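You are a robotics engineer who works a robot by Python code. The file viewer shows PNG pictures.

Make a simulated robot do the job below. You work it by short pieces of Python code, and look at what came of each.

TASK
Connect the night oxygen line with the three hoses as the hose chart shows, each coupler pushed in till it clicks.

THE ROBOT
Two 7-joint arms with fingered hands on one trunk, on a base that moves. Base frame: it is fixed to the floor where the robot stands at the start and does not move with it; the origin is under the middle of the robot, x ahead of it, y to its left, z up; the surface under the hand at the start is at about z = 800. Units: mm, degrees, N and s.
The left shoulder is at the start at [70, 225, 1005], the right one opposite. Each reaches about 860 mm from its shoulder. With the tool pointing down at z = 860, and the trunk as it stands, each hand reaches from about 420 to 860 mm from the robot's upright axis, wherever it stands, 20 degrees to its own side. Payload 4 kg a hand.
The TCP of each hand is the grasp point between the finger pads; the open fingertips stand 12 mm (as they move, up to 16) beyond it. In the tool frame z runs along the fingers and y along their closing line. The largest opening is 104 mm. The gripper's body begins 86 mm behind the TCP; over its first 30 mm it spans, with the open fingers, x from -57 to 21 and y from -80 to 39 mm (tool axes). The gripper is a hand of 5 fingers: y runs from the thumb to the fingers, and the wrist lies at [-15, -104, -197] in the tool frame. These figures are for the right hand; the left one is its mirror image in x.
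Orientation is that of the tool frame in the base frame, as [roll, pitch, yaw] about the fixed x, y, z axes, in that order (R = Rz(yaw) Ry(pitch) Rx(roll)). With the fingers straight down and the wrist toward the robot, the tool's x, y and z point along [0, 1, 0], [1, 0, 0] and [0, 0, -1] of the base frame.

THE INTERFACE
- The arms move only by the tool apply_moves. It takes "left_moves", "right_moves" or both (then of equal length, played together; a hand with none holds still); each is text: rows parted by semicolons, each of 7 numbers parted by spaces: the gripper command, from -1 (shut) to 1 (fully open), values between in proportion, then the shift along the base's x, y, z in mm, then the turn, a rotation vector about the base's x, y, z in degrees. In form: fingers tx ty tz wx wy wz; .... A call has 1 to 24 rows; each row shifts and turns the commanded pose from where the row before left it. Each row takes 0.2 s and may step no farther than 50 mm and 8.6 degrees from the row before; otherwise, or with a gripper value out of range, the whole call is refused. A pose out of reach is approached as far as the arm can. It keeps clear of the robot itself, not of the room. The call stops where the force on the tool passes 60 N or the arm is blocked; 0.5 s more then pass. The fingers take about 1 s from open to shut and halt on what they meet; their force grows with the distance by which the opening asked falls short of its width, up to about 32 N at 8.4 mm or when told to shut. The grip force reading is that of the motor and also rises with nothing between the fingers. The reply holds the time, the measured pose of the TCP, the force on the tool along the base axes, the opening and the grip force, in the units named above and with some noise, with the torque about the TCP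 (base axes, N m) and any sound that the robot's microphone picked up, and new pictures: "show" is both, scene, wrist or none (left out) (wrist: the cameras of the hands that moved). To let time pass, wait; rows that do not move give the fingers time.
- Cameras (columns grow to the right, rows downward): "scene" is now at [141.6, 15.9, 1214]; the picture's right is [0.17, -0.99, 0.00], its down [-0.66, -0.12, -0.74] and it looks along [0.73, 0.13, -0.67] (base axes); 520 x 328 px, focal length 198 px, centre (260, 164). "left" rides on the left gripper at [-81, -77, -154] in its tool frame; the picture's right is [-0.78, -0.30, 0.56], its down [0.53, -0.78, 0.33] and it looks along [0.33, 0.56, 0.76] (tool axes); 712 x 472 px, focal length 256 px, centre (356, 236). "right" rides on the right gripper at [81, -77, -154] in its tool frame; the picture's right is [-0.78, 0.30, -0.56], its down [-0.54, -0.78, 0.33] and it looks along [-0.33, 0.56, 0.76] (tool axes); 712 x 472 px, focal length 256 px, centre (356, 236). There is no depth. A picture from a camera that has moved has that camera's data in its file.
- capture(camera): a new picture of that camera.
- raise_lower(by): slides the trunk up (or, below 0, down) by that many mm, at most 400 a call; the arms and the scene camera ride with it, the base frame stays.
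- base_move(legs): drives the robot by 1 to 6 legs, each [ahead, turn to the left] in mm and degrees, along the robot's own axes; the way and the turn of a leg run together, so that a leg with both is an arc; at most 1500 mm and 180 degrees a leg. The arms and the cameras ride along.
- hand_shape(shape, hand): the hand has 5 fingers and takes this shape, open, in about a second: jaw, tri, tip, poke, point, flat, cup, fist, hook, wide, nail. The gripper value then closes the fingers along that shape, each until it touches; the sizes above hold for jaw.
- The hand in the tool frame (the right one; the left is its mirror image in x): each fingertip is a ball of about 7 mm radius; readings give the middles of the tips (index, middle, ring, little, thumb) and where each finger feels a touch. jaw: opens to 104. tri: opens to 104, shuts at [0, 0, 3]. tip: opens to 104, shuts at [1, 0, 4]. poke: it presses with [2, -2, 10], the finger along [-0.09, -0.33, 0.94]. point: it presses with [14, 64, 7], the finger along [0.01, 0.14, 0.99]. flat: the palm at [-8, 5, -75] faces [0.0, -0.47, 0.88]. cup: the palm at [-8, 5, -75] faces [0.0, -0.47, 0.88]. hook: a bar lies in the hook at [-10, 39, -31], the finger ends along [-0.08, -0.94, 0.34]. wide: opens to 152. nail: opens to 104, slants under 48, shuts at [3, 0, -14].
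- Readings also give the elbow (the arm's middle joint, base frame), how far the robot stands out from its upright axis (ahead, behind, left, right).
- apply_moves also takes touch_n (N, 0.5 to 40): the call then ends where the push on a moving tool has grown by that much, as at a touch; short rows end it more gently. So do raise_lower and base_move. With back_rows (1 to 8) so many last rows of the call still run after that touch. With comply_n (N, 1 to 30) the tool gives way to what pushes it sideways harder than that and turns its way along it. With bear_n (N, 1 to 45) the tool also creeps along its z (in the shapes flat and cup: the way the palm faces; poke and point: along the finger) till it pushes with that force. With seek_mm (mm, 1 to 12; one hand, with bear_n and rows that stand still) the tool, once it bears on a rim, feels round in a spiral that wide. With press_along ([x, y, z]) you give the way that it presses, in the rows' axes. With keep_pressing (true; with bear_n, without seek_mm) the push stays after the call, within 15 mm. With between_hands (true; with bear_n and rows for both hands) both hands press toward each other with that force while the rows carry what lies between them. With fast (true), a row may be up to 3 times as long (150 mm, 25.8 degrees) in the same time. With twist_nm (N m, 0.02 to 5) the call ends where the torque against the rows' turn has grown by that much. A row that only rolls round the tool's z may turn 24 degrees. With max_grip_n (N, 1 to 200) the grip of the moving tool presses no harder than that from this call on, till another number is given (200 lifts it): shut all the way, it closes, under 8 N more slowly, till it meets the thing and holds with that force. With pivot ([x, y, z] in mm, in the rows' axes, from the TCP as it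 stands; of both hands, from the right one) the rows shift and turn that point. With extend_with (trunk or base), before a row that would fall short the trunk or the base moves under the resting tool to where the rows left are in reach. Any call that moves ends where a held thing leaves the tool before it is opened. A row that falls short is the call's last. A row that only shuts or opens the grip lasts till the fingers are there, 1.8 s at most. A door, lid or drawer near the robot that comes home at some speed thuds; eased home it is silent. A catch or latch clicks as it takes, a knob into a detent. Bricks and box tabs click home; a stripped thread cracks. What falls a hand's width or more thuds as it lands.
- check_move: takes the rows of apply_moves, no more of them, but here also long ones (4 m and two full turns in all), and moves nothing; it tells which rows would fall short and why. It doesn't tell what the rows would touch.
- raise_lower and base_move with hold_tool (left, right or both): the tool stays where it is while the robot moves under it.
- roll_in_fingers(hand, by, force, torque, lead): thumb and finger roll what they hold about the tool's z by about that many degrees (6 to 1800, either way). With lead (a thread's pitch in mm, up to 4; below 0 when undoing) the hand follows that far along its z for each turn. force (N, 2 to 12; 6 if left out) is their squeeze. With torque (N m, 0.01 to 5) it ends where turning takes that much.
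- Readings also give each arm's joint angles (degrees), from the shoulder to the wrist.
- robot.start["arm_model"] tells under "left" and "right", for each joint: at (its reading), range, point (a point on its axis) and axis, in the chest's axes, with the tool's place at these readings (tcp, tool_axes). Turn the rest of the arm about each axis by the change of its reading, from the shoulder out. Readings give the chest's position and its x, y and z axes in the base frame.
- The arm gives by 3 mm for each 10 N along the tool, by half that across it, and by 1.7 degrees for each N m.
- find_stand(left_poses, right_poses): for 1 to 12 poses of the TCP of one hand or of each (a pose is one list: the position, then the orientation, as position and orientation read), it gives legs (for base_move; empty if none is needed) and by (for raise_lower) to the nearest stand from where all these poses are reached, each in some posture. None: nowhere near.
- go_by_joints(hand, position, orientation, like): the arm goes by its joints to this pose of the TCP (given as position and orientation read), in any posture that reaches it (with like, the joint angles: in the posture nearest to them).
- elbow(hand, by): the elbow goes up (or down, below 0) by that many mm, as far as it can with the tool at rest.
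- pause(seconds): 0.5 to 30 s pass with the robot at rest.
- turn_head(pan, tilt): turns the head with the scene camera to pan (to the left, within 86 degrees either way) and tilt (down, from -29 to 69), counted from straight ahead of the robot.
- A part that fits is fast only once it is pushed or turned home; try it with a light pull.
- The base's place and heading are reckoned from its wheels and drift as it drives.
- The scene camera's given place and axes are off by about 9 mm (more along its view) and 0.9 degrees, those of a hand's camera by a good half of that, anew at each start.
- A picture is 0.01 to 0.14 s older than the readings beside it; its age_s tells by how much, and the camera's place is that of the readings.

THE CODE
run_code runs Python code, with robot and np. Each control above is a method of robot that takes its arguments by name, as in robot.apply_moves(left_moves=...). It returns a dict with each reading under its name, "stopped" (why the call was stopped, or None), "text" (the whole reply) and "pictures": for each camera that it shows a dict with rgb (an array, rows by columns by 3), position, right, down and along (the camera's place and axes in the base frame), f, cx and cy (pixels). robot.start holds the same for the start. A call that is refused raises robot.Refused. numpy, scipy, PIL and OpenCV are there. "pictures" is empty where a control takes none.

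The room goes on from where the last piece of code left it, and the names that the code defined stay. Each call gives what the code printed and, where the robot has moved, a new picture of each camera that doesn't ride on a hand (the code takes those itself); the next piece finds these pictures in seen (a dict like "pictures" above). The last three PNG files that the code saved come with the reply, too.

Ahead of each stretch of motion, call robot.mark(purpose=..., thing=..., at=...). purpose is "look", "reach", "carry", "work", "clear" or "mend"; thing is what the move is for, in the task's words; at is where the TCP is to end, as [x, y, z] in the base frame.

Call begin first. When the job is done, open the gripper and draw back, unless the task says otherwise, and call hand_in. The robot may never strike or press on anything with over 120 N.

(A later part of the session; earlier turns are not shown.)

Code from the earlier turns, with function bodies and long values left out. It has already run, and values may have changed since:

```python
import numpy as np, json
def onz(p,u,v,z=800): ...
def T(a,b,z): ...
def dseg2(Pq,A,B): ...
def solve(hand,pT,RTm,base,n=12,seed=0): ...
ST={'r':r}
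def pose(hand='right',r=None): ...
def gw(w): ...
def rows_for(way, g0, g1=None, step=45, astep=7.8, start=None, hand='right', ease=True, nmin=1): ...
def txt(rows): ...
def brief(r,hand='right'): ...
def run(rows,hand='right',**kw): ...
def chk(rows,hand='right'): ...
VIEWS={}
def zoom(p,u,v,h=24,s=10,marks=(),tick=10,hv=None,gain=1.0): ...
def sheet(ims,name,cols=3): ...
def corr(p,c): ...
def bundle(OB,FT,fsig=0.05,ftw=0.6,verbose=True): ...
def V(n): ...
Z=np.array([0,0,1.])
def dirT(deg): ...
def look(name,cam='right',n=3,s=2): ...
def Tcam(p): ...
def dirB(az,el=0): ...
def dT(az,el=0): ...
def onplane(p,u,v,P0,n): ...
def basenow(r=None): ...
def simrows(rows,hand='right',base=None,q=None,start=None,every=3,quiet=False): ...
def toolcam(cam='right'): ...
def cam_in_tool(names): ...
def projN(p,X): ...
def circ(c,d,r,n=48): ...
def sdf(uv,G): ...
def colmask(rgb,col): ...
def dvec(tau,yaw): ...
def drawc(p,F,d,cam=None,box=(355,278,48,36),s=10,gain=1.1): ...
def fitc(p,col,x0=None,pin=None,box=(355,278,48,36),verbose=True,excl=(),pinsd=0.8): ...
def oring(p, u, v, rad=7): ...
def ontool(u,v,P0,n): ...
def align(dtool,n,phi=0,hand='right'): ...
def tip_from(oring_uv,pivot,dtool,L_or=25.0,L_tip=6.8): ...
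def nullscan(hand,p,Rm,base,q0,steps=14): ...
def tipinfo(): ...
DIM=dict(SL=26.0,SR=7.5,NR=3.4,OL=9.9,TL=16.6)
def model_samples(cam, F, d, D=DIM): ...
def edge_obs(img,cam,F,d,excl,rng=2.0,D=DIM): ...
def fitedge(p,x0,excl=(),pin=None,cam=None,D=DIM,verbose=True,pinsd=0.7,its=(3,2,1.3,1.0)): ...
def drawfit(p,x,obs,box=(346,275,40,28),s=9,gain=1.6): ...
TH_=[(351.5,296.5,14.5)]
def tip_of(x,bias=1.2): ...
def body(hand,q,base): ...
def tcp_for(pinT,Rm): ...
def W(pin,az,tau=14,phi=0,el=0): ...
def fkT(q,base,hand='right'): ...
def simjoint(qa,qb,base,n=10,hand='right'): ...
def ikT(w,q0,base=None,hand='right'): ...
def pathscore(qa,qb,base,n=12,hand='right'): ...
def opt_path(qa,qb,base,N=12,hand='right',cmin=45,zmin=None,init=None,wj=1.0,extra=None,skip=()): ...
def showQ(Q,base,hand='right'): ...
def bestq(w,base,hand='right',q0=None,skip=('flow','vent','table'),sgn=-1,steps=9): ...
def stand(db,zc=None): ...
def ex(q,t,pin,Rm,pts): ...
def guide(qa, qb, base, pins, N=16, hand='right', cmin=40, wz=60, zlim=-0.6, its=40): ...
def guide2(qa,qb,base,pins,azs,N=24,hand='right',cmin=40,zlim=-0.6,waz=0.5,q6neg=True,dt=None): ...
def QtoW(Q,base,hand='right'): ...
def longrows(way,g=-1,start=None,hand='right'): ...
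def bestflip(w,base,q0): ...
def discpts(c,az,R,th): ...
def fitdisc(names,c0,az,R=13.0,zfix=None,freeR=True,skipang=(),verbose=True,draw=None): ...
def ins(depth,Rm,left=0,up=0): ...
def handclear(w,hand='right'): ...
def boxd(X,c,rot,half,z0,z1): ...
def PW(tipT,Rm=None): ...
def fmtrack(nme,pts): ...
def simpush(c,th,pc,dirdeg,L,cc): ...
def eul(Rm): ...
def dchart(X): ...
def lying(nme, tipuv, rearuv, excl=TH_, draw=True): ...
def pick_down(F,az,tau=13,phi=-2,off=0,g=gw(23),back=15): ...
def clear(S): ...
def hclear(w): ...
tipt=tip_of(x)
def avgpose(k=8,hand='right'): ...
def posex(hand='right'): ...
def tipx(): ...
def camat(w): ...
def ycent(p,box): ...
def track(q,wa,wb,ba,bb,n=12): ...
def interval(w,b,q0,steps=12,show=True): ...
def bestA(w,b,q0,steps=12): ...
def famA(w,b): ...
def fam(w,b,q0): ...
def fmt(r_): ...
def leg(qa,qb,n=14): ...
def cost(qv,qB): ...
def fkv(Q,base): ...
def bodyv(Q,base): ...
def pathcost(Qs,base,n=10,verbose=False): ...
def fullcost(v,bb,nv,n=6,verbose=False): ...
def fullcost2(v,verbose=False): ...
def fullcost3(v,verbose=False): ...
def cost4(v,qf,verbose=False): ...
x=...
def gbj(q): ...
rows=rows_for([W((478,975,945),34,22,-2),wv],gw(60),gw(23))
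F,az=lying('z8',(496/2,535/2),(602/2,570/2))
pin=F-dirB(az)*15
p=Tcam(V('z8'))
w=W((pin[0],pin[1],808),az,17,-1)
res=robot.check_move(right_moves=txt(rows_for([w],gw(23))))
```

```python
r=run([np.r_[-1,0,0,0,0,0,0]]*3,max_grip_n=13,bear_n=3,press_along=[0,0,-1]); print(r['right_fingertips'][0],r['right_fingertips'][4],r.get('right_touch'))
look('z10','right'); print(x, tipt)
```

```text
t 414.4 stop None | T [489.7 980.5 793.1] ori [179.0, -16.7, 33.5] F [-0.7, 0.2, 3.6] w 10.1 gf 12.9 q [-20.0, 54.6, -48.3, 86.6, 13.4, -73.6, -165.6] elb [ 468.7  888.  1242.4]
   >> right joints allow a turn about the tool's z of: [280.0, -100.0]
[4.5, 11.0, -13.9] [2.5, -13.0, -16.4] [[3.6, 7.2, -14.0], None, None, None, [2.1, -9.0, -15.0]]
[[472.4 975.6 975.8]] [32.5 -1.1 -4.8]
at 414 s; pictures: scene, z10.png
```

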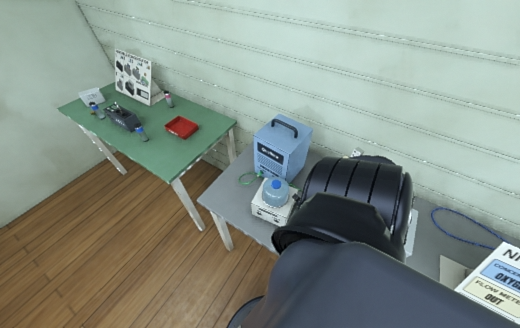

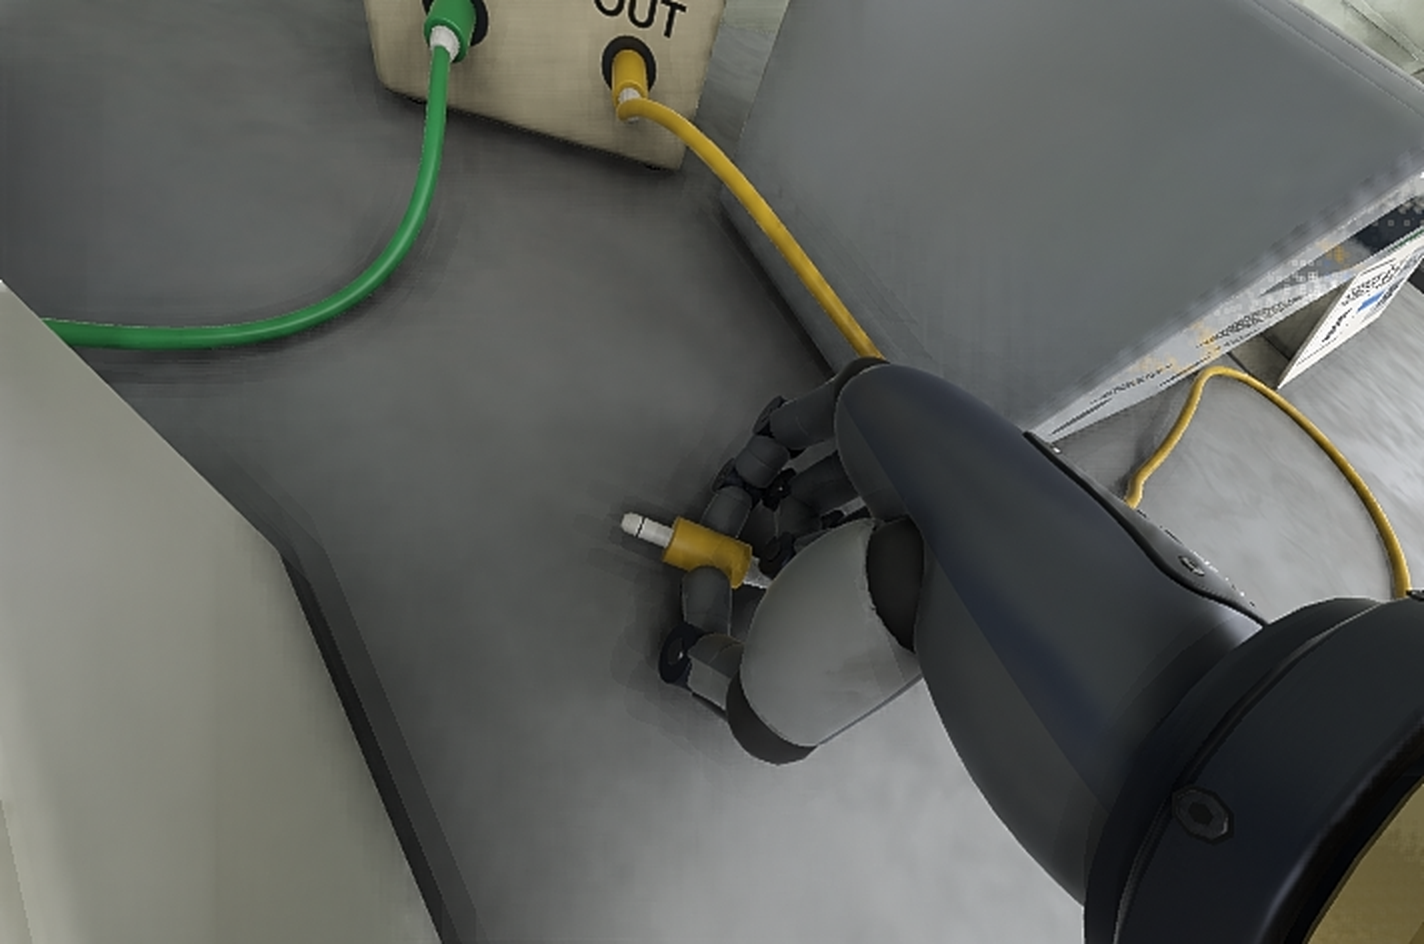

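```python
x=np.r_[np.array([3.5,-1,-14.5])+15*dvec(17,0),17,0]
x,obs=fitedge(VIEWS['z10'],x,TH_); tipt=tip_of(x); print(tipt)
p0,R0=pose()
way=[(p0+[0,0,22],R0),W((450,1005,868),38,17,0),W((375,1040,888),24,17,0),W((312,1110,888),12,17,0),W((272,1181,880),7.7,17,0)]
rows=rows_for(way,-1,step=32,astep=6); q_,st=simrows(rows,every=1); chk(rows+longrows([W((300,1185,842),7.7,17,0),W((360,1193,842),7.7,17,0)],start=st))
print(hclear(W((360,1193,842),7.7,17,0)))
```

```text
F [17.9 -0.9 -9.2] tau 17.6 yaw -2.2 tip [33.7 -1.5 -4.2] n 66 rms 0.28 {'f': -0.17, 'r': 0.02, 'o': 0.13, 't': -0.98} axis@pinch [  3.5  -0.3 -13.8]
[34.  -2.  -5.3]
0 [489.7 980.5 810.7] q [ -22.   58.  -48.   91.   14.  -75. -165.] err 0.000 elb [ 476.  890. 1257.] bottle 26
1 [479.2 987.9 835.1] q [ -22.   60.  -46.   98.   17.  -79. -163.] err 0.000 elb [ 484.  892. 1270.] bottle 32
2 [ 454.2 1004.2  852.7] q [ -21.   60.  -45.  103.   19.  -85. -161.] err 0.000 elb [ 483.  896. 1266.] hum 37
3 [ 428.5 1016.1  863.3] q [ -19.   57.  -43.  105.   22.  -92. -159.] err 0.000 elb [ 475.  899. 1253.] hum 19
4 [ 399.4 1027.6  871.2] q [ -16.   53.  -42.  107.   25.  -98. -156.] err 0.000 elb [ 462.  903. 1235.] hum 9
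5 [ 373.7 1042.5  873.7] q [ -13.   49.  -41.  106.   27. -103. -154.] err 0.000 elb [ 445.  910. 1214.] hum 25
6 [ 351.3 1063.   873.7] q [  -9.   44.  -40.  104.   28. -107. -152.] err 0.000 elb [ 427.  922. 1194.] hum 39
7 [ 330.6 1087.   873.7] q [  -5.   40.  -39.  100.   29. -111. -151.] err 0.000 elb [ 406.  939. 1176.] hum 48
8 [ 312.3 1112.   873.7] q [  -1.   35.  -39.   96.   30. -114. -150.] err 0.000 elb [ 386.  958. 1162.] hum 64
9 [ 296.  1137.7  871.9] q [   4.   32.  -40.   92.   31. -115. -149.] err 0.000 elb [ 370.  982. 1154.] hum 77
10 [ 281.3 1164.8  868.2] q [  10.   29.  -43.   86.   33. -115. -147.] err 0.000 elb [ 356. 1011. 1151.] hum 89
11 [ 274.1 1180.3  865.7] q [  12.   27.  -43.   82.   33. -115. -148.] err 0.000 elb [ 345. 1024. 1149.] hum 95
worst (9, 'hum', 4)
14 rows: every row is in reach
right fingertips at the last pose, as now bent (base frame): [[564.0, 1102.0, 841.0], [539.0, 1117.0, 878.0], [522.0, 1121.0, 880.0], [510.0, 1122.0, 882.0], [563.0, 1126.0, 842.0]]
{'bottle': 28, 'hum': 6}
at 414 s; pictures: scene
```

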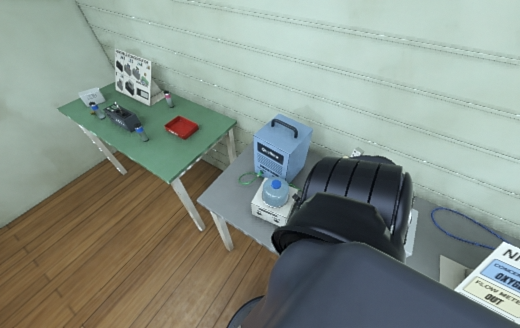

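```python
way=[(p0+[0,0,22],R0),W((448,992,868),38,17,0),W((362,1022,888),24,17,0),W((305,1105,888),12,17,0),W((275,1181,880),7.7,17,0)]
rows=rows_for(way,-1,step=30,astep=6); q_,st=simrows(rows,quiet=True)
robot.mark(purpose='carry',thing='yellow hose coupler to the humidifier IN',at=T(357,1192,828).tolist())
r=run(rows,max_grip_n=18); print(r['right_fingertips'][0],r['right_fingertips'][4],r.get('right_touch')); look('z11','right')
```

```text
worst (26, 'bottle', 0)
t 417.5 stop None | T [ 278.5 1182.7  863.3] ori [179.7, -17.0, -2.2] F [-0.9, -0.2, 0.1] w 7.5 gf 17.7 q [22.6, 34.0, -61.6, 81.5, 49.1, -106.8, -139.0] elb [ 375.7 1065.9 1179.3]
   >> right joints allow a turn about the tool's z of: [180.0, -90.0]
[2.9, 9.7, -14.6] [3.1, -12.7, -15.0] [[3.3, 5.6, -13.9], None, None, None, [2.8, -7.9, -15.0]]
at 420 s; pictures: scene, z11.png
```

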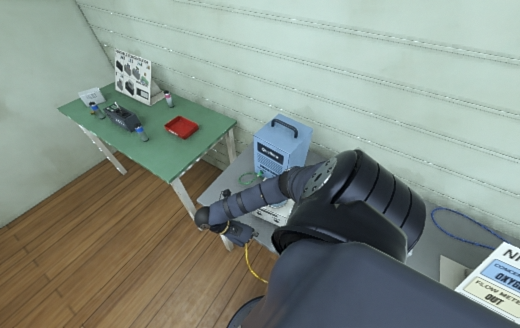

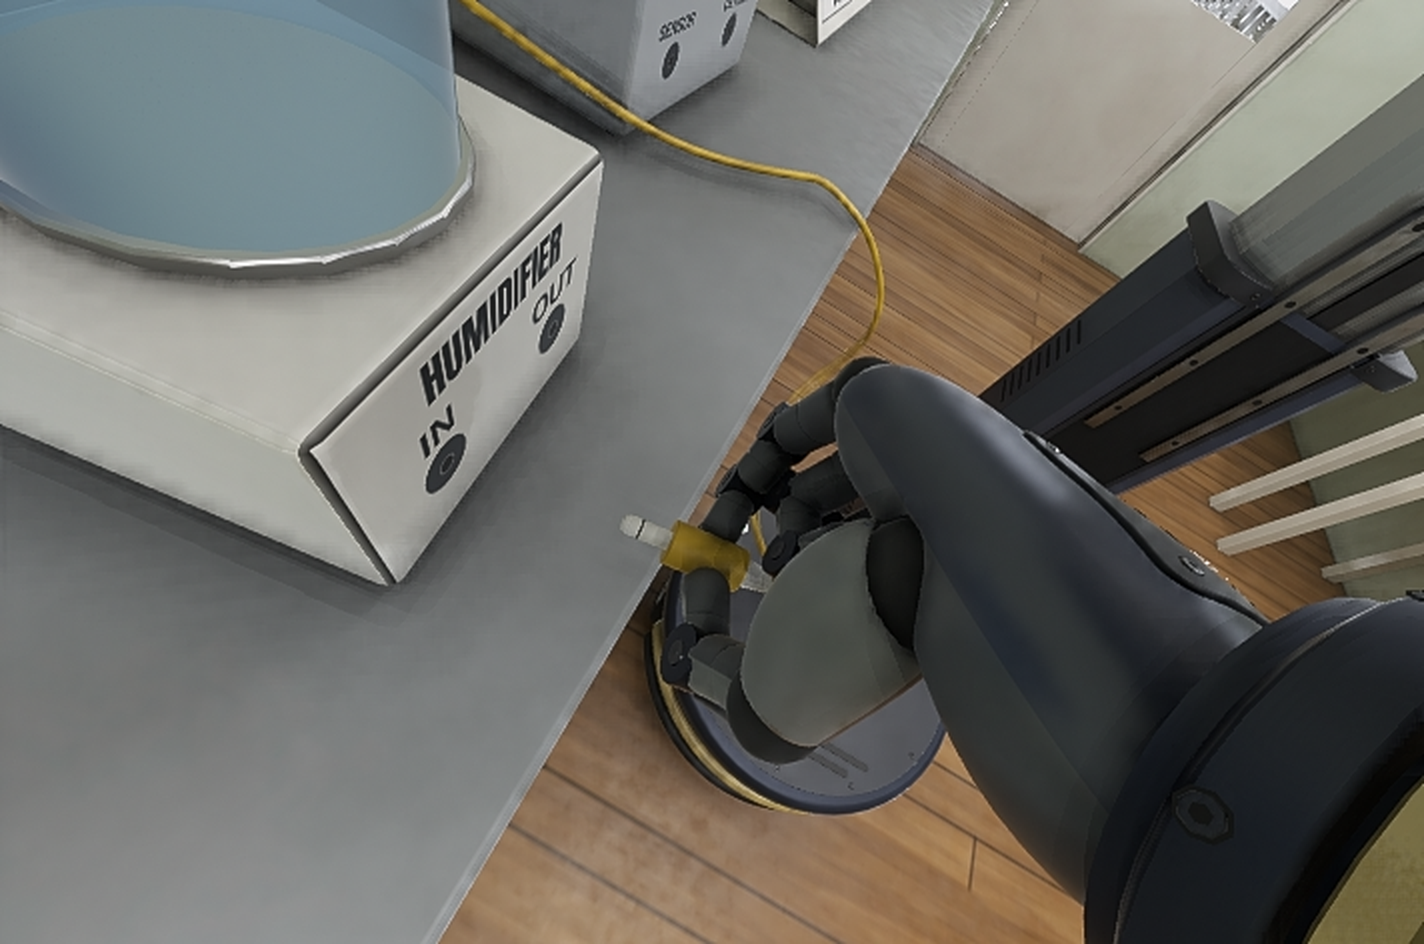

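```python
p=Tcam(V('z11'))
c0=onz(p,445/2,463/2,842.2); c1=onz(p,552/2,328/2,842.2); print(c0,c1)
cI,_=fitdisc(['z11'],c0,7.7,R=12.3,zfix=842.2); cO,_=fitdisc(['z11'],c1,7.7,R=12.3,zfix=842.2)
d=cI-cO; print('spacing',np.linalg.norm(d),'az',np.degrees(np.arctan2(-d[0],d[1])))
a_,b_=onz(p,312/2,452/2,910),onz(p,601/2,158/2,910); d=a_-b_; print(a_,b_,np.degrees(np.arctan2(-d[0],d[1])))
x,obs=fitedge(VIEWS['z11'],x,TH_); tipt=tip_of(x); print(tipt)
th=np.linspace(0,2*np.pi,24)
sheet([zoom(VIEWS['z11'],223,231,24,12,marks=[tuple(u) for u in projN(p,discpts(cI,7.7,12.3,th))]+[tuple(projN(p,cI[None])[0])]),drawfit(VIEWS['z11'],x,obs) if False else zoom(VIEWS['z11'],340,272,36,8)],'fit.png',2)
```

```text
[ 377.3 1189.   842.2] [ 386.8 1107.5  842.2]
['z11'] centre [ 376.7 1188.9  842.2] R 12.33 n [48] rms 0.18 [array([223.3, 231.7])]
['z11'] centre [ 386.4 1108.   842.2] R 12.32 n [48] rms 0.13 [array([276.1, 164.5])]
spacing 81.49452067442208 az 6.843426034117914
[ 370.4 1227.7  910. ] [ 389.3 1078.3  910. ] 7.222869121898384
F [16.9 -0.8 -7.3] tau 16.2 yaw -1.0 tip [32.8 -1.1 -2.7] n 64 rms 0.28 {'f': -0.08, 'r': 0.06, 'o': 0.19, 't': -0.27} axis@pinch [  3.5  -0.6 -11.2]
[33.1 -1.7 -3.7]
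at 420 s; pictures: fit.png
```

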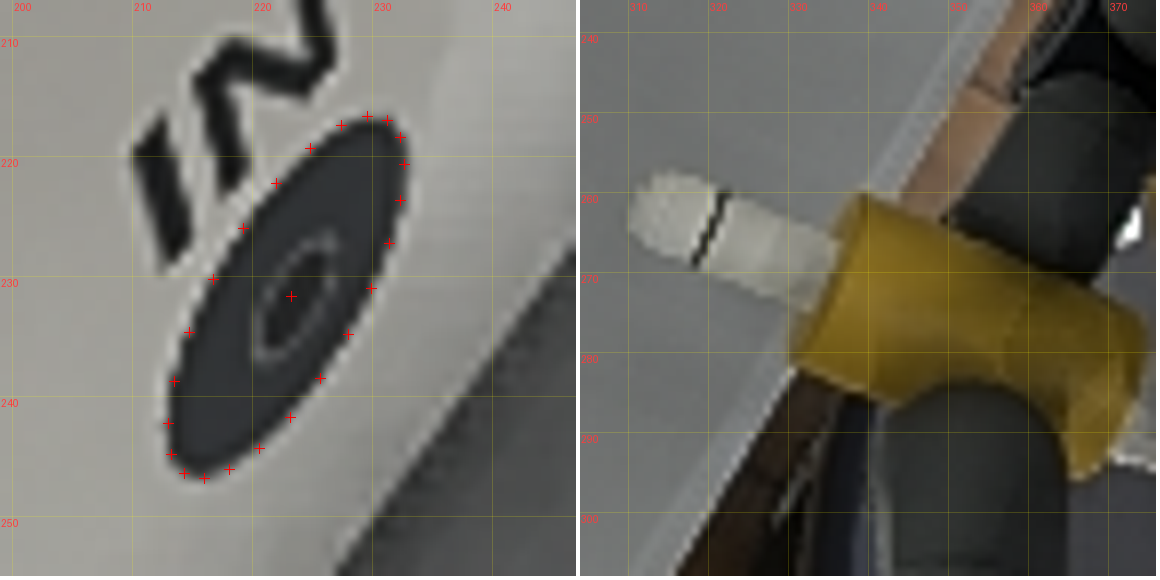

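```python
az=7.1; n=dT(az); lt=np.cross(Z,n); port=T(*cI)+lt*0.6+Z*0.5
tipt=np.array([33.6,-1.9,-4.6]); Rin=align(dvec(16.8,-1.4),n,0)
w=ins(-20,Rin); print(hclear(w),hclear(ins(16,Rin)))
rows=rows_for([ins(-45,Rin,0,8),w],-1,step=18,astep=4); chk(rows+longrows([ins(22,Rin)],start=w))
r=run(rows); tipx(); look('z12','right')
```

```text
{} {'bottle': 30, 'hum': 6}
6 rows: every row is in reach
right fingertips at the last pose, as now bent (base frame): [[566.0, 1095.0, 844.0], [543.0, 1108.0, 882.0], [525.0, 1113.0, 885.0], [512.0, 1114.0, 887.0], [567.0, 1118.0, 845.0]]
t 421.7 stop None | T [ 327.4 1181.8  830.4] ori [-180.0, -17.0, -4.5] F [-0.7, 0.5, -1.1] w 7.5 gf 18.5 q [21.7, 36.0, -61.2, 73.1, 48.9, -99.3, -145.1] elb [ 386.8 1062.3 1183.5]
   >> right joints allow a turn about the tool's z of: [190.0, -90.0]
   tip depth -19.7 left -0.9 up 1.2 | F along -0.7 left 0.5 up -1.1 [2.9, 9.7, -14.6] [3.1, -12.7, -15.0] [[3.2, 5.5, -14.2], None, None, None, [3.7, -7.8, -14.2]]
at 422 s; pictures: scene, z12.png
```

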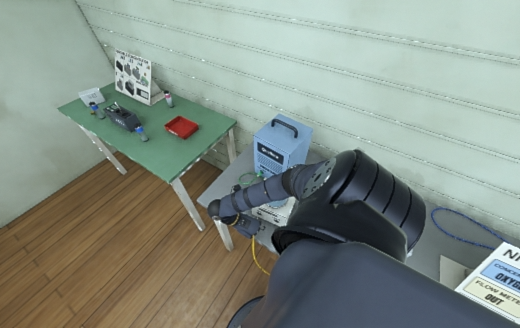

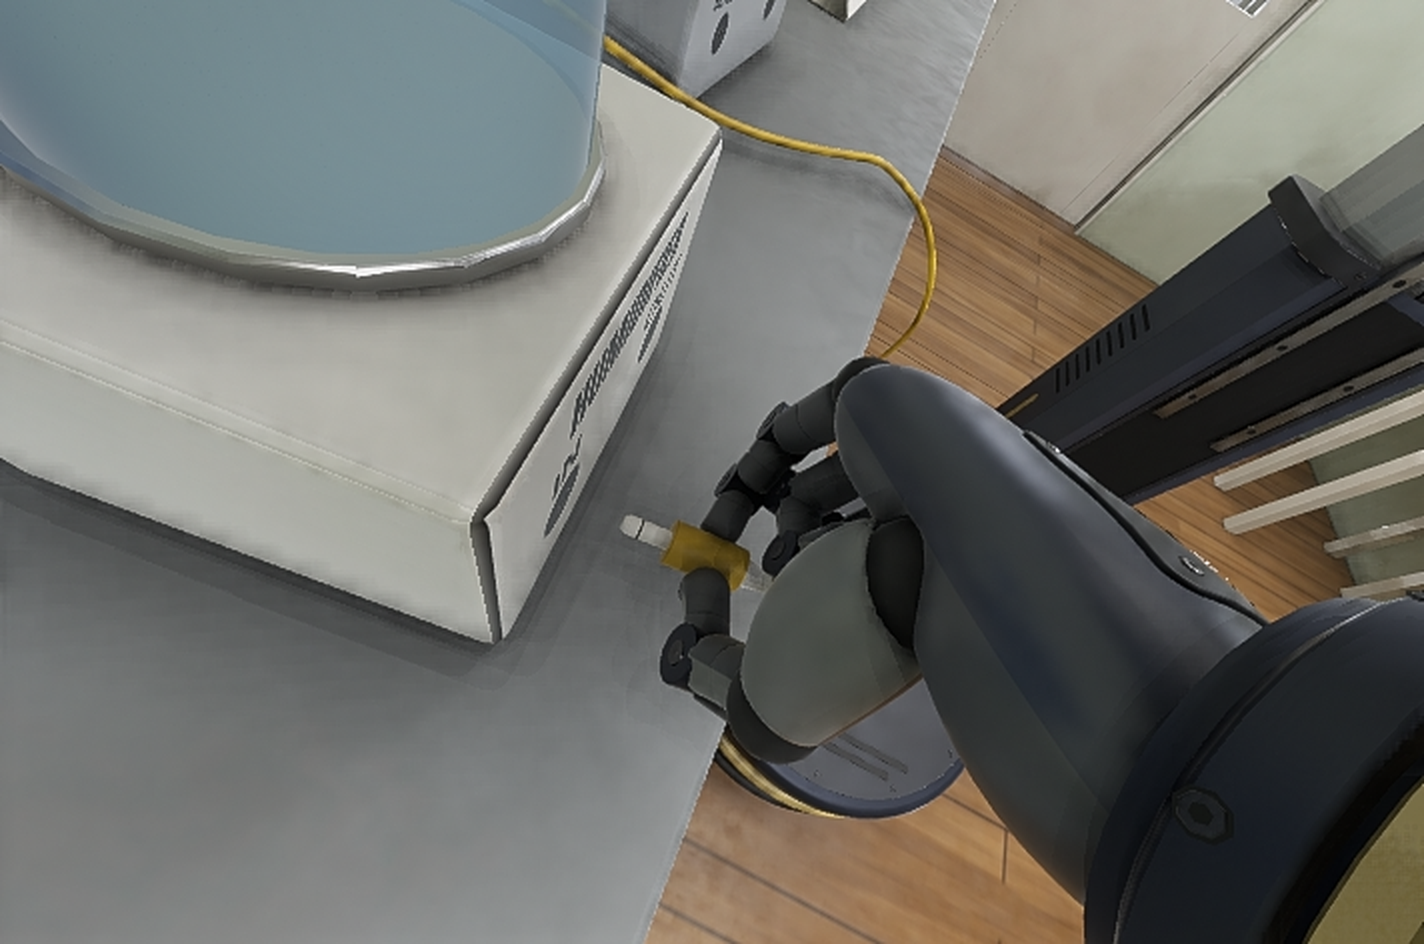

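```python
x,obs=fitedge(VIEWS['z12'],x,TH_); print(tip_of(x)); x2,_=fitedge(VIEWS['z12'],x,TH_,pin=np.array([3.3,-1.3,-13.8])); print(tip_of(x2))
c2,_=fitdisc(['z12'],cI,az,R=12.3,zfix=842.2); c3,_=fitdisc(['z11','z12'],cI,az,R=12.3)
p=Tcam(V('z12'))
zoom(VIEWS['z12'],310,258,45,10,marks=[tuple(u) for u in projN(p,discpts(cI,az,12.3,th))]+[tuple(projN(p,cI[None])[0])],hv=30).save('fit.png')
```

```text
F [16.2 -0.2 -6.1] tau 21.4 yaw 0.9 tip [31.6  0.  -0.1] n 66 rms 0.39 {'f': -0.11, 'r': 0.09, 'o': 0.3, 't': -0.21} axis@pinch [  3.5  -0.5 -11.1]
[31.9 -0.5 -1.1]
F [16.9 -1.  -7.4] tau 18.9 yaw -0.2 tip [32.6 -1.  -2. ] n 62 rms 0.37 {'f': -0.18, 'r': 0.23, 'o': 0.04} axis@pinch [  3.5  -0.9 -12. ]
[32.9 -1.5 -3.1]
['z12'] centre [ 376.4 1189.1  842.2] R 12.65 n [48] rms 0.18 [array([281.1, 250.1])]
['z11', 'z12'] centre [ 376.2 1189.3  843.2] R 12.27 n [48, 48] rms 0.17 [array([223.3, 231.8]), array([281.3, 249.7])]
at 422 s; pictures: fit.png
```

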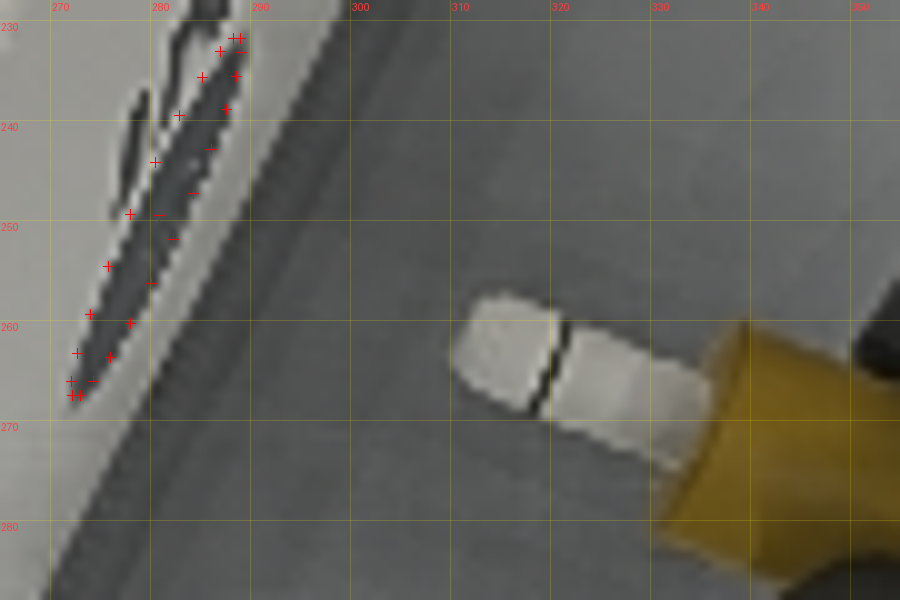

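```python
x10=np.r_[17.9,-0.9,-9.2,17.6,-2.2]
sheet([drawc(VIEWS[k],x10[:3],dvec(*x10[3:]),box=(345,274,42,26),s=11,gain=g) for k,g in (('z10',1.2),('z11',1.4),('z12',1.6))],'fit.png',2)
```

```text
at 422 s; pictures: fit.png
```

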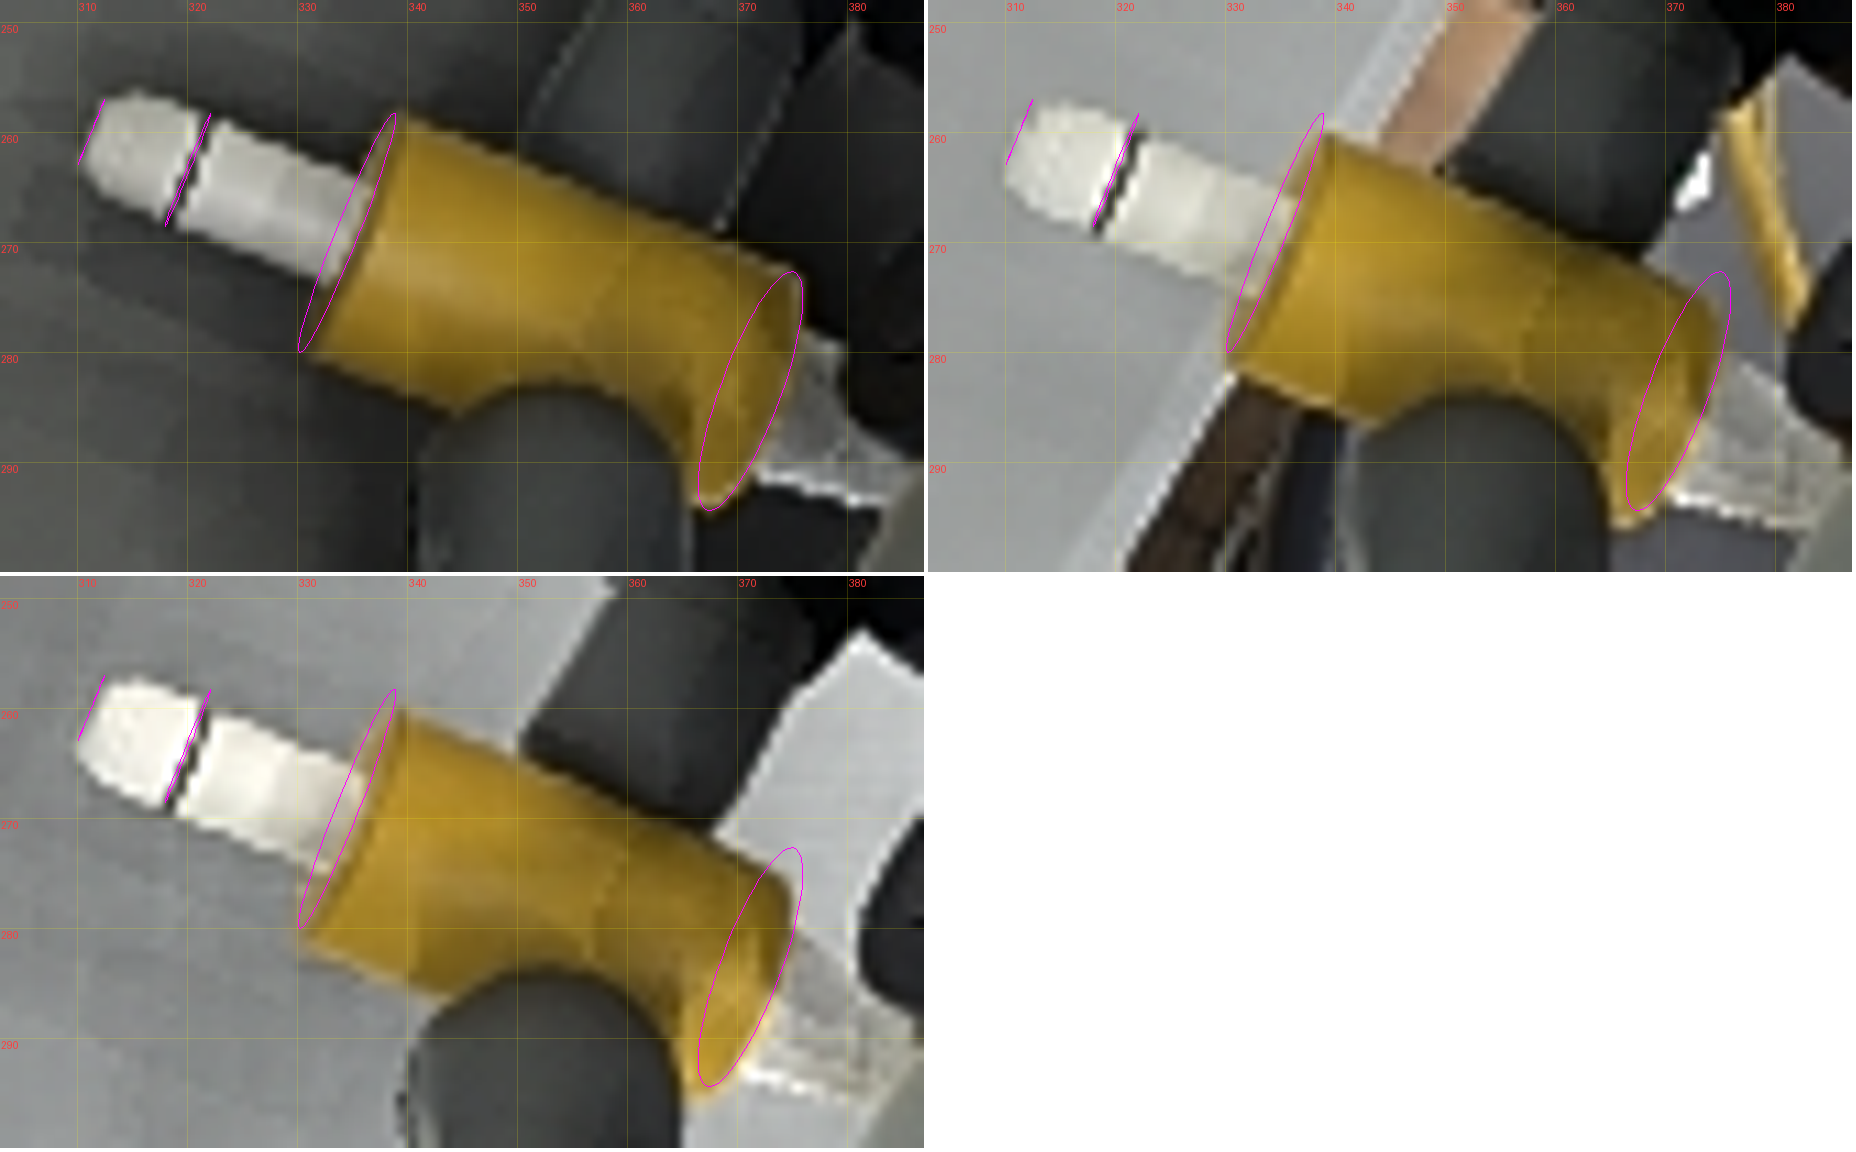

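```python
tipt=np.array([33.6,-2.3,-5.0]); port=T(376.5,1189.0,842.2)+lt*0.6+Z*0.7
robot.mark(purpose='work',thing='yellow coupler into the humidifier IN',at=ins(16,Rin)[0].tolist())
e=np.mean([tipx() for i in range(3)],0)
def stepr(dn,dl=0,du=0,g=-1): return np.r_[g,n*dn+lt*dl+Z*du,0,0,0]
k=3; rows=[stepr((-5-e[0])/k,-e[1]/k,-e[2]/k) for i in range(k)]+[stepr(1.6) for i in range(8)]
r=run(rows,touch_n=3); tipx(); look('z13','right')
```

```text
tip depth -19.7 left -0.6 up 1.4 | F along -0.7 left 0.5 up -1.1 [2.9, 9.7, -14.6] [3.1, -12.7, -15.0] [[3.2, 5.5, -14.2], None, None, None, [3.7, -7.8, -14.2]]
   tip depth -19.7 left -0.6 up 1.4 | F along -0.7 left 0.5 up -1.1 [2.9, 9.7, -14.6] [3.1, -12.7, -15.0] [[3.2, 5.5, -14.2], None, None, None, [3.7, -7.8, -14.2]]
   tip depth -19.7 left -0.6 up 1.4 | F along -0.7 left 0.5 up -1.1 [2.9, 9.7, -14.6] [3.1, -12.7, -15.0] [[3.2, 5.5, -14.2], None, None, None, [3.7, -7.8, -14.2]]
t 425.0 stop stopped in row 11 (right hand): the force on the tool changed by as much as was asked; the commanded pose now lies on the row's line, as far along as the tool got | T [ 349.1 1184.6  828.3] ori [179.9, -17.0, -4.5] F [0.2, -0.1, 0.5] w 7.7 gf 18.1 q [22.1, 37.5, -60.9, 71.2, 49.2, -98.0, -147.9] elb [ 395.9 1056.4 1188.7]
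   >> right joints allow a turn about the tool's z of: [190.0, -90.0] | stopped in row 11 (right hand): the force on the tool changed by as much as was asked; the commanded pose now lies on the row's line, as far along as the tool got
   tip depth 5.1 left -0.5 up -0.8 | F along 0.2 left -0.1 up 0.5 [2.9, 9.7, -14.6] [3.1, -12.7, -15.0] [[2.6, 6.0, -14.0], None, None, None, [2.5, -8.0, -14.4]]
at 425 s; pictures: scene, z13.png
```

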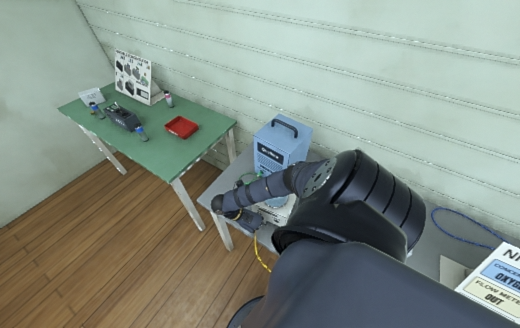

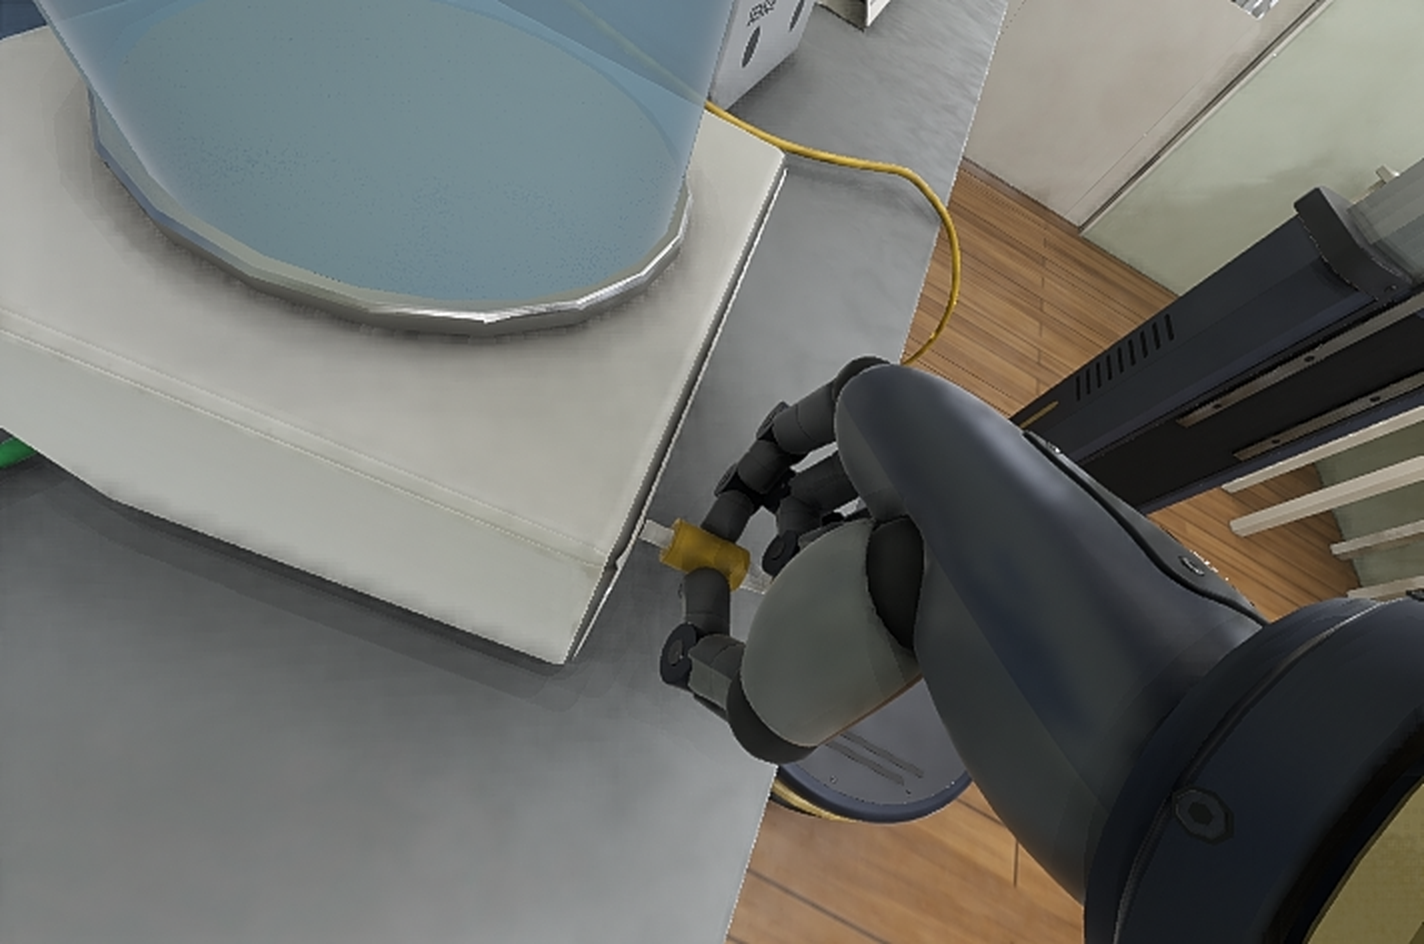

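```python
r=run([stepr(1.5) for i in range(3)],touch_n=7); tipx()
r=run([stepr(0)]+[stepr(1.5) for i in range(9)],max_grip_n=200,touch_n=24); tipx(); look('z14','right')
```

```text
t 425.9 stop None | T [ 351.3 1186.2  828.3] ori [-179.9, -16.9, -4.5] F [-5.0, 1.2, 0.8] w 7.7 gf 17.7 q [22.0, 37.8, -60.9, 71.2, 49.3, -97.7, -148.2] elb [ 395.  1059.8 1191.3]
   >> right joints allow a turn about the tool's z of: [190.0, -90.0]
   tip depth 4.3 left -1.4 up -0.2 | F along -5.1 left 0.9 up 0.8 [2.9, 9.7, -14.6] [2.0, -13.6, -14.5] [[3.2, 6.1, -14.7], None, None, None, [1.7, -8.4, -15.2]]
t 428.4 stop None | T [ 355.5 1186.6  829.5] ori [-179.9, -16.8, -4.5] F [-15.3, 1.0, 2.1] w 7.5 gf 32.4 q [22.2, 38.4, -60.7, 70.7, 49.7, -97.2, -149.4] elb [ 399.5 1059.7 1193.1]
   >> right joints allow a turn about the tool's z of: [190.0, -90.0]
   tip depth 11.7 left 0.6 up -0.2 | F along -15.3 left 0.2 up 2.1 [2.9, 9.7, -14.6] [2.0, -11.7, -16.1] [[2.9, 7.2, -14.2], None, None, None, [2.5, -8.3, -15.8]]
at 428 s; pictures: scene, z14.png
```

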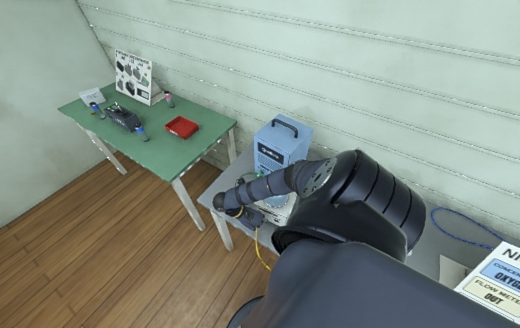

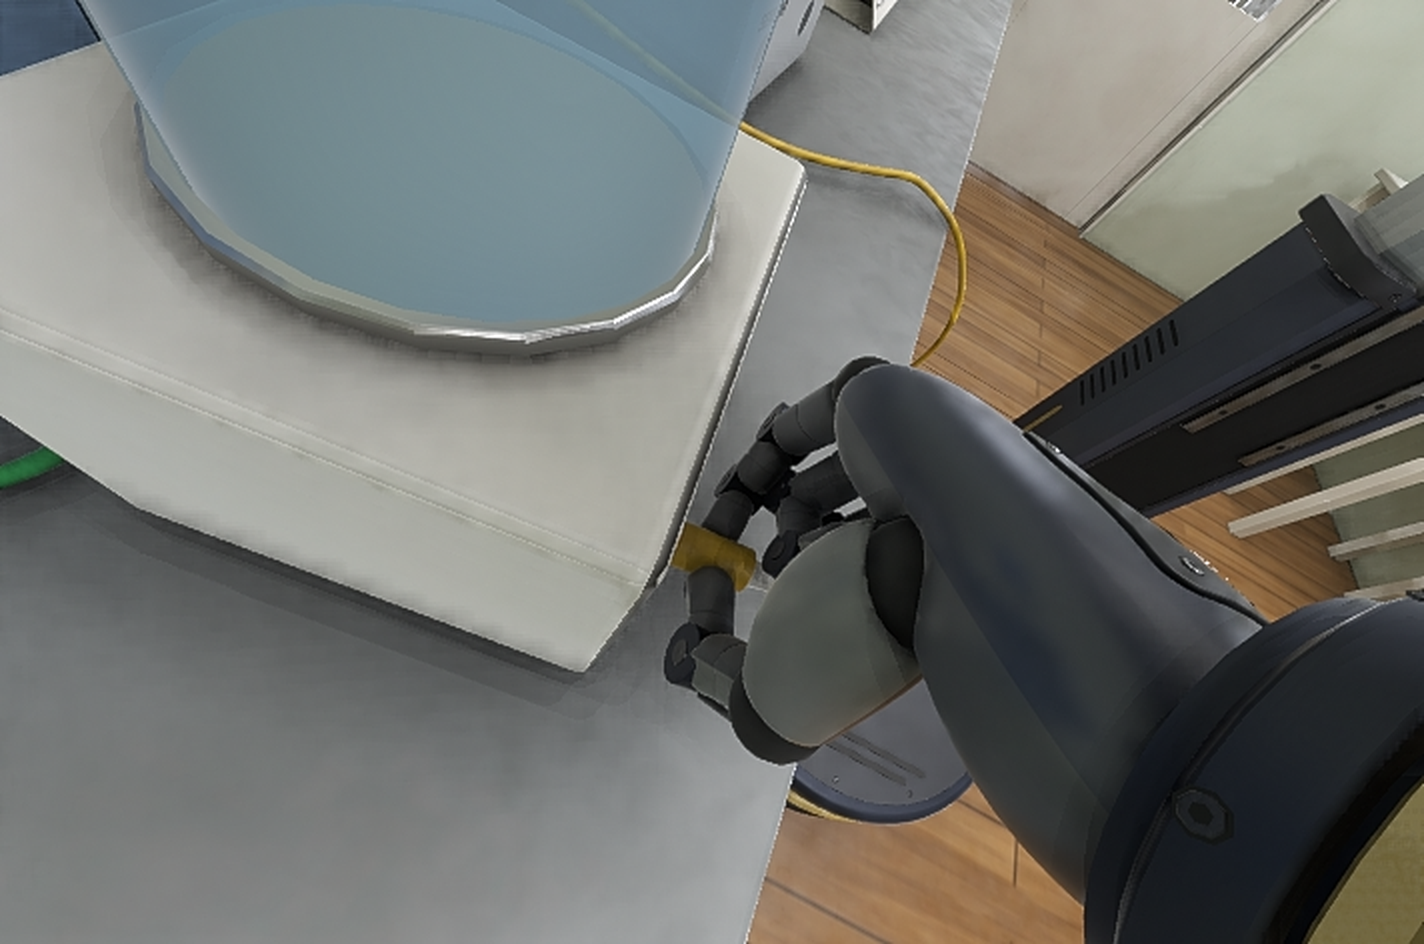

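```python
r=run([stepr(1.5) for i in range(5)],touch_n=14); tipx(); look('z15','right')
```

```text
t 429.8 stop None | T [ 361.2 1186.4  830. ] ori [-179.8, -16.7, -4.5] F [-24.2, 2.0, 3.7] w 7.7 gf 31.7 q [22.2, 38.8, -60.6, 70.4, 49.9, -96.8, -149.9] elb [ 397.7 1057.4 1189.6]
   >> right joints allow a turn about the tool's z of: [200.0, -90.0]
   tip depth 13.6 left 0.5 up 0.8 | F along -24.3 left 0.8 up 3.7 [2.9, 9.7, -14.6] [-0.8, -12.0, -17.2] [[2.9, 7.1, -13.6], None, None, None, [-1.1, -8.2, -16.4]]
at 430 s; pictures: scene, z15.png
```

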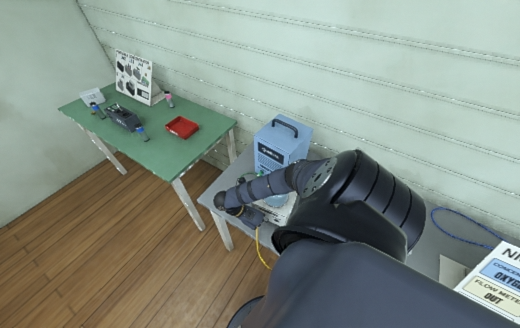

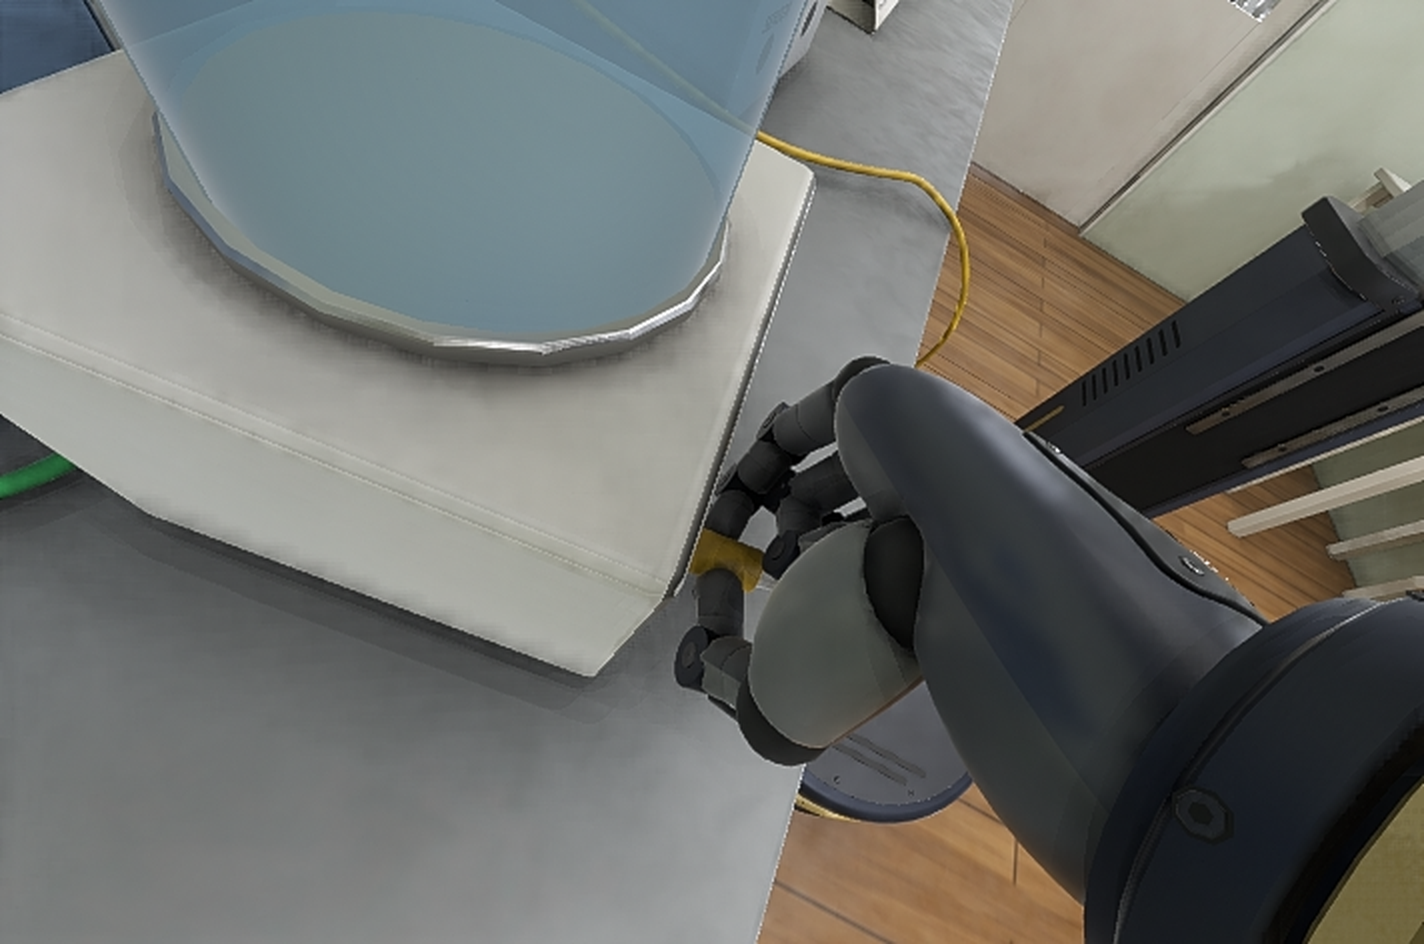

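```python
print(ST['r']['text'])
for k,(u1,u2) in {'z12':((483,515),(721,132)),'z13':((612,562),(786,157)),'z14':((645,587),(806,172)),'z15':((668,597),(816,177))}.items():
    p=Tcam(V(k)); print(k,np.round(onz(p,u1[0]/2,u1[1]/2,911),1),np.round(onz(p,u2[0]/2,u2[1]/2,911),1),np.round(p['position'],1))
sheet([drawc(VIEWS[k],x10[:3]+[0,-0.8,0.3],dvec(*x10[3:]),box=(355,274,42,30),s=11,gain=g) for k,g in (('z13',1.5),('z14',1.5),('z15',1.5))],'fit.png',2)
print(DIM)
```

```text
time: 429.8
left_position: [-11.1, 1330.3, 1370.8]
left_orientation: [-180.0, 0.3, 169.8]
left_force: [0.2, -0.3, -0.7]
left_ft_torque: [-0.01, 0.02, -0.01]
left_width: 103.8
left_finger_force: 0.0
left_shape: jaw
left_fingertips: [[-5.6, 57.5, 3.5], [11.0, 60.2, 4.0], [27.6, 59.7, 0.4], [43.1, 57.3, -18.6], [0.9, -59.5, 2.2]]
left_joint angles: [71.0, 52.1, -36.4, 134.1, 69.4, -113.5, 62.2]
left_elbow: [-287.9, 1223.7, 1385.3]
right_position: [561.7, 1105.7, 830.0]
right_orientation: [-179.8, -16.7, -4.5]
right_force: [-24.2, 2.0, 3.7]
right_ft_torque: [-0.01, -0.31, -0.14]
right_width: 7.7
right_finger_force: 31.7
right_shape: nail
right_fingertips: [[2.9, 9.7, -14.6], [-8.4, -1.3, -57.8], [-25.5, -5.1, -66.2], [-37.3, -4.9, -70.7], [-0.8, -12.0, -17.2]]
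right_touch: [[2.9, 7.1, -13.6], -, -, -, [-1.1, -8.2, -16.4]]
right_joint angles: [22.2, 38.8, -60.6, 70.4, 49.9, -96.8, -149.9]
right_elbow: [575.3, 972.3, 1189.6]
right joints allow a turn about the tool's z of: [200.0, -90.0]
trunk travel left (down, up): [-933.0, 7.0]
robot x, y, heading: [131.2, 869.7, 79.8]
stands out: [505.0, 270.0, 559.0, 491.0]
chest position: [128.4, 869.6, 1437.9]
chest axes: [[0.1753, 0.9845, 0.0005], [-0.9845, 0.1753, -0.0039], [-0.0039, 0.0002, 1.0]]
head pan, tilt: [-57.9, 49.9]
z12 [ 372.5 1228.3  911. ] [ 390.6 1080.6  911. ] [ 347.7 1256.   994.4]
z13 [ 375.  1228.7  911. ] [ 392.9 1080.8  911. ] [ 372.1 1259.   992.3]
z14 [ 374.9 1231.5  911. ] [ 391.4 1082.9  911. ] [ 379.1 1261.   992.9]
z15 [ 372.9 1230.7  911. ] [ 389.9 1080.8  911. ] [ 381.5 1260.8  994.1]
{'SL': 26.0, 'SR': 7.5, 'NR': 3.4, 'OL': 9.9, 'TL': 16.6}
at 430 s; pictures: fit.png
```

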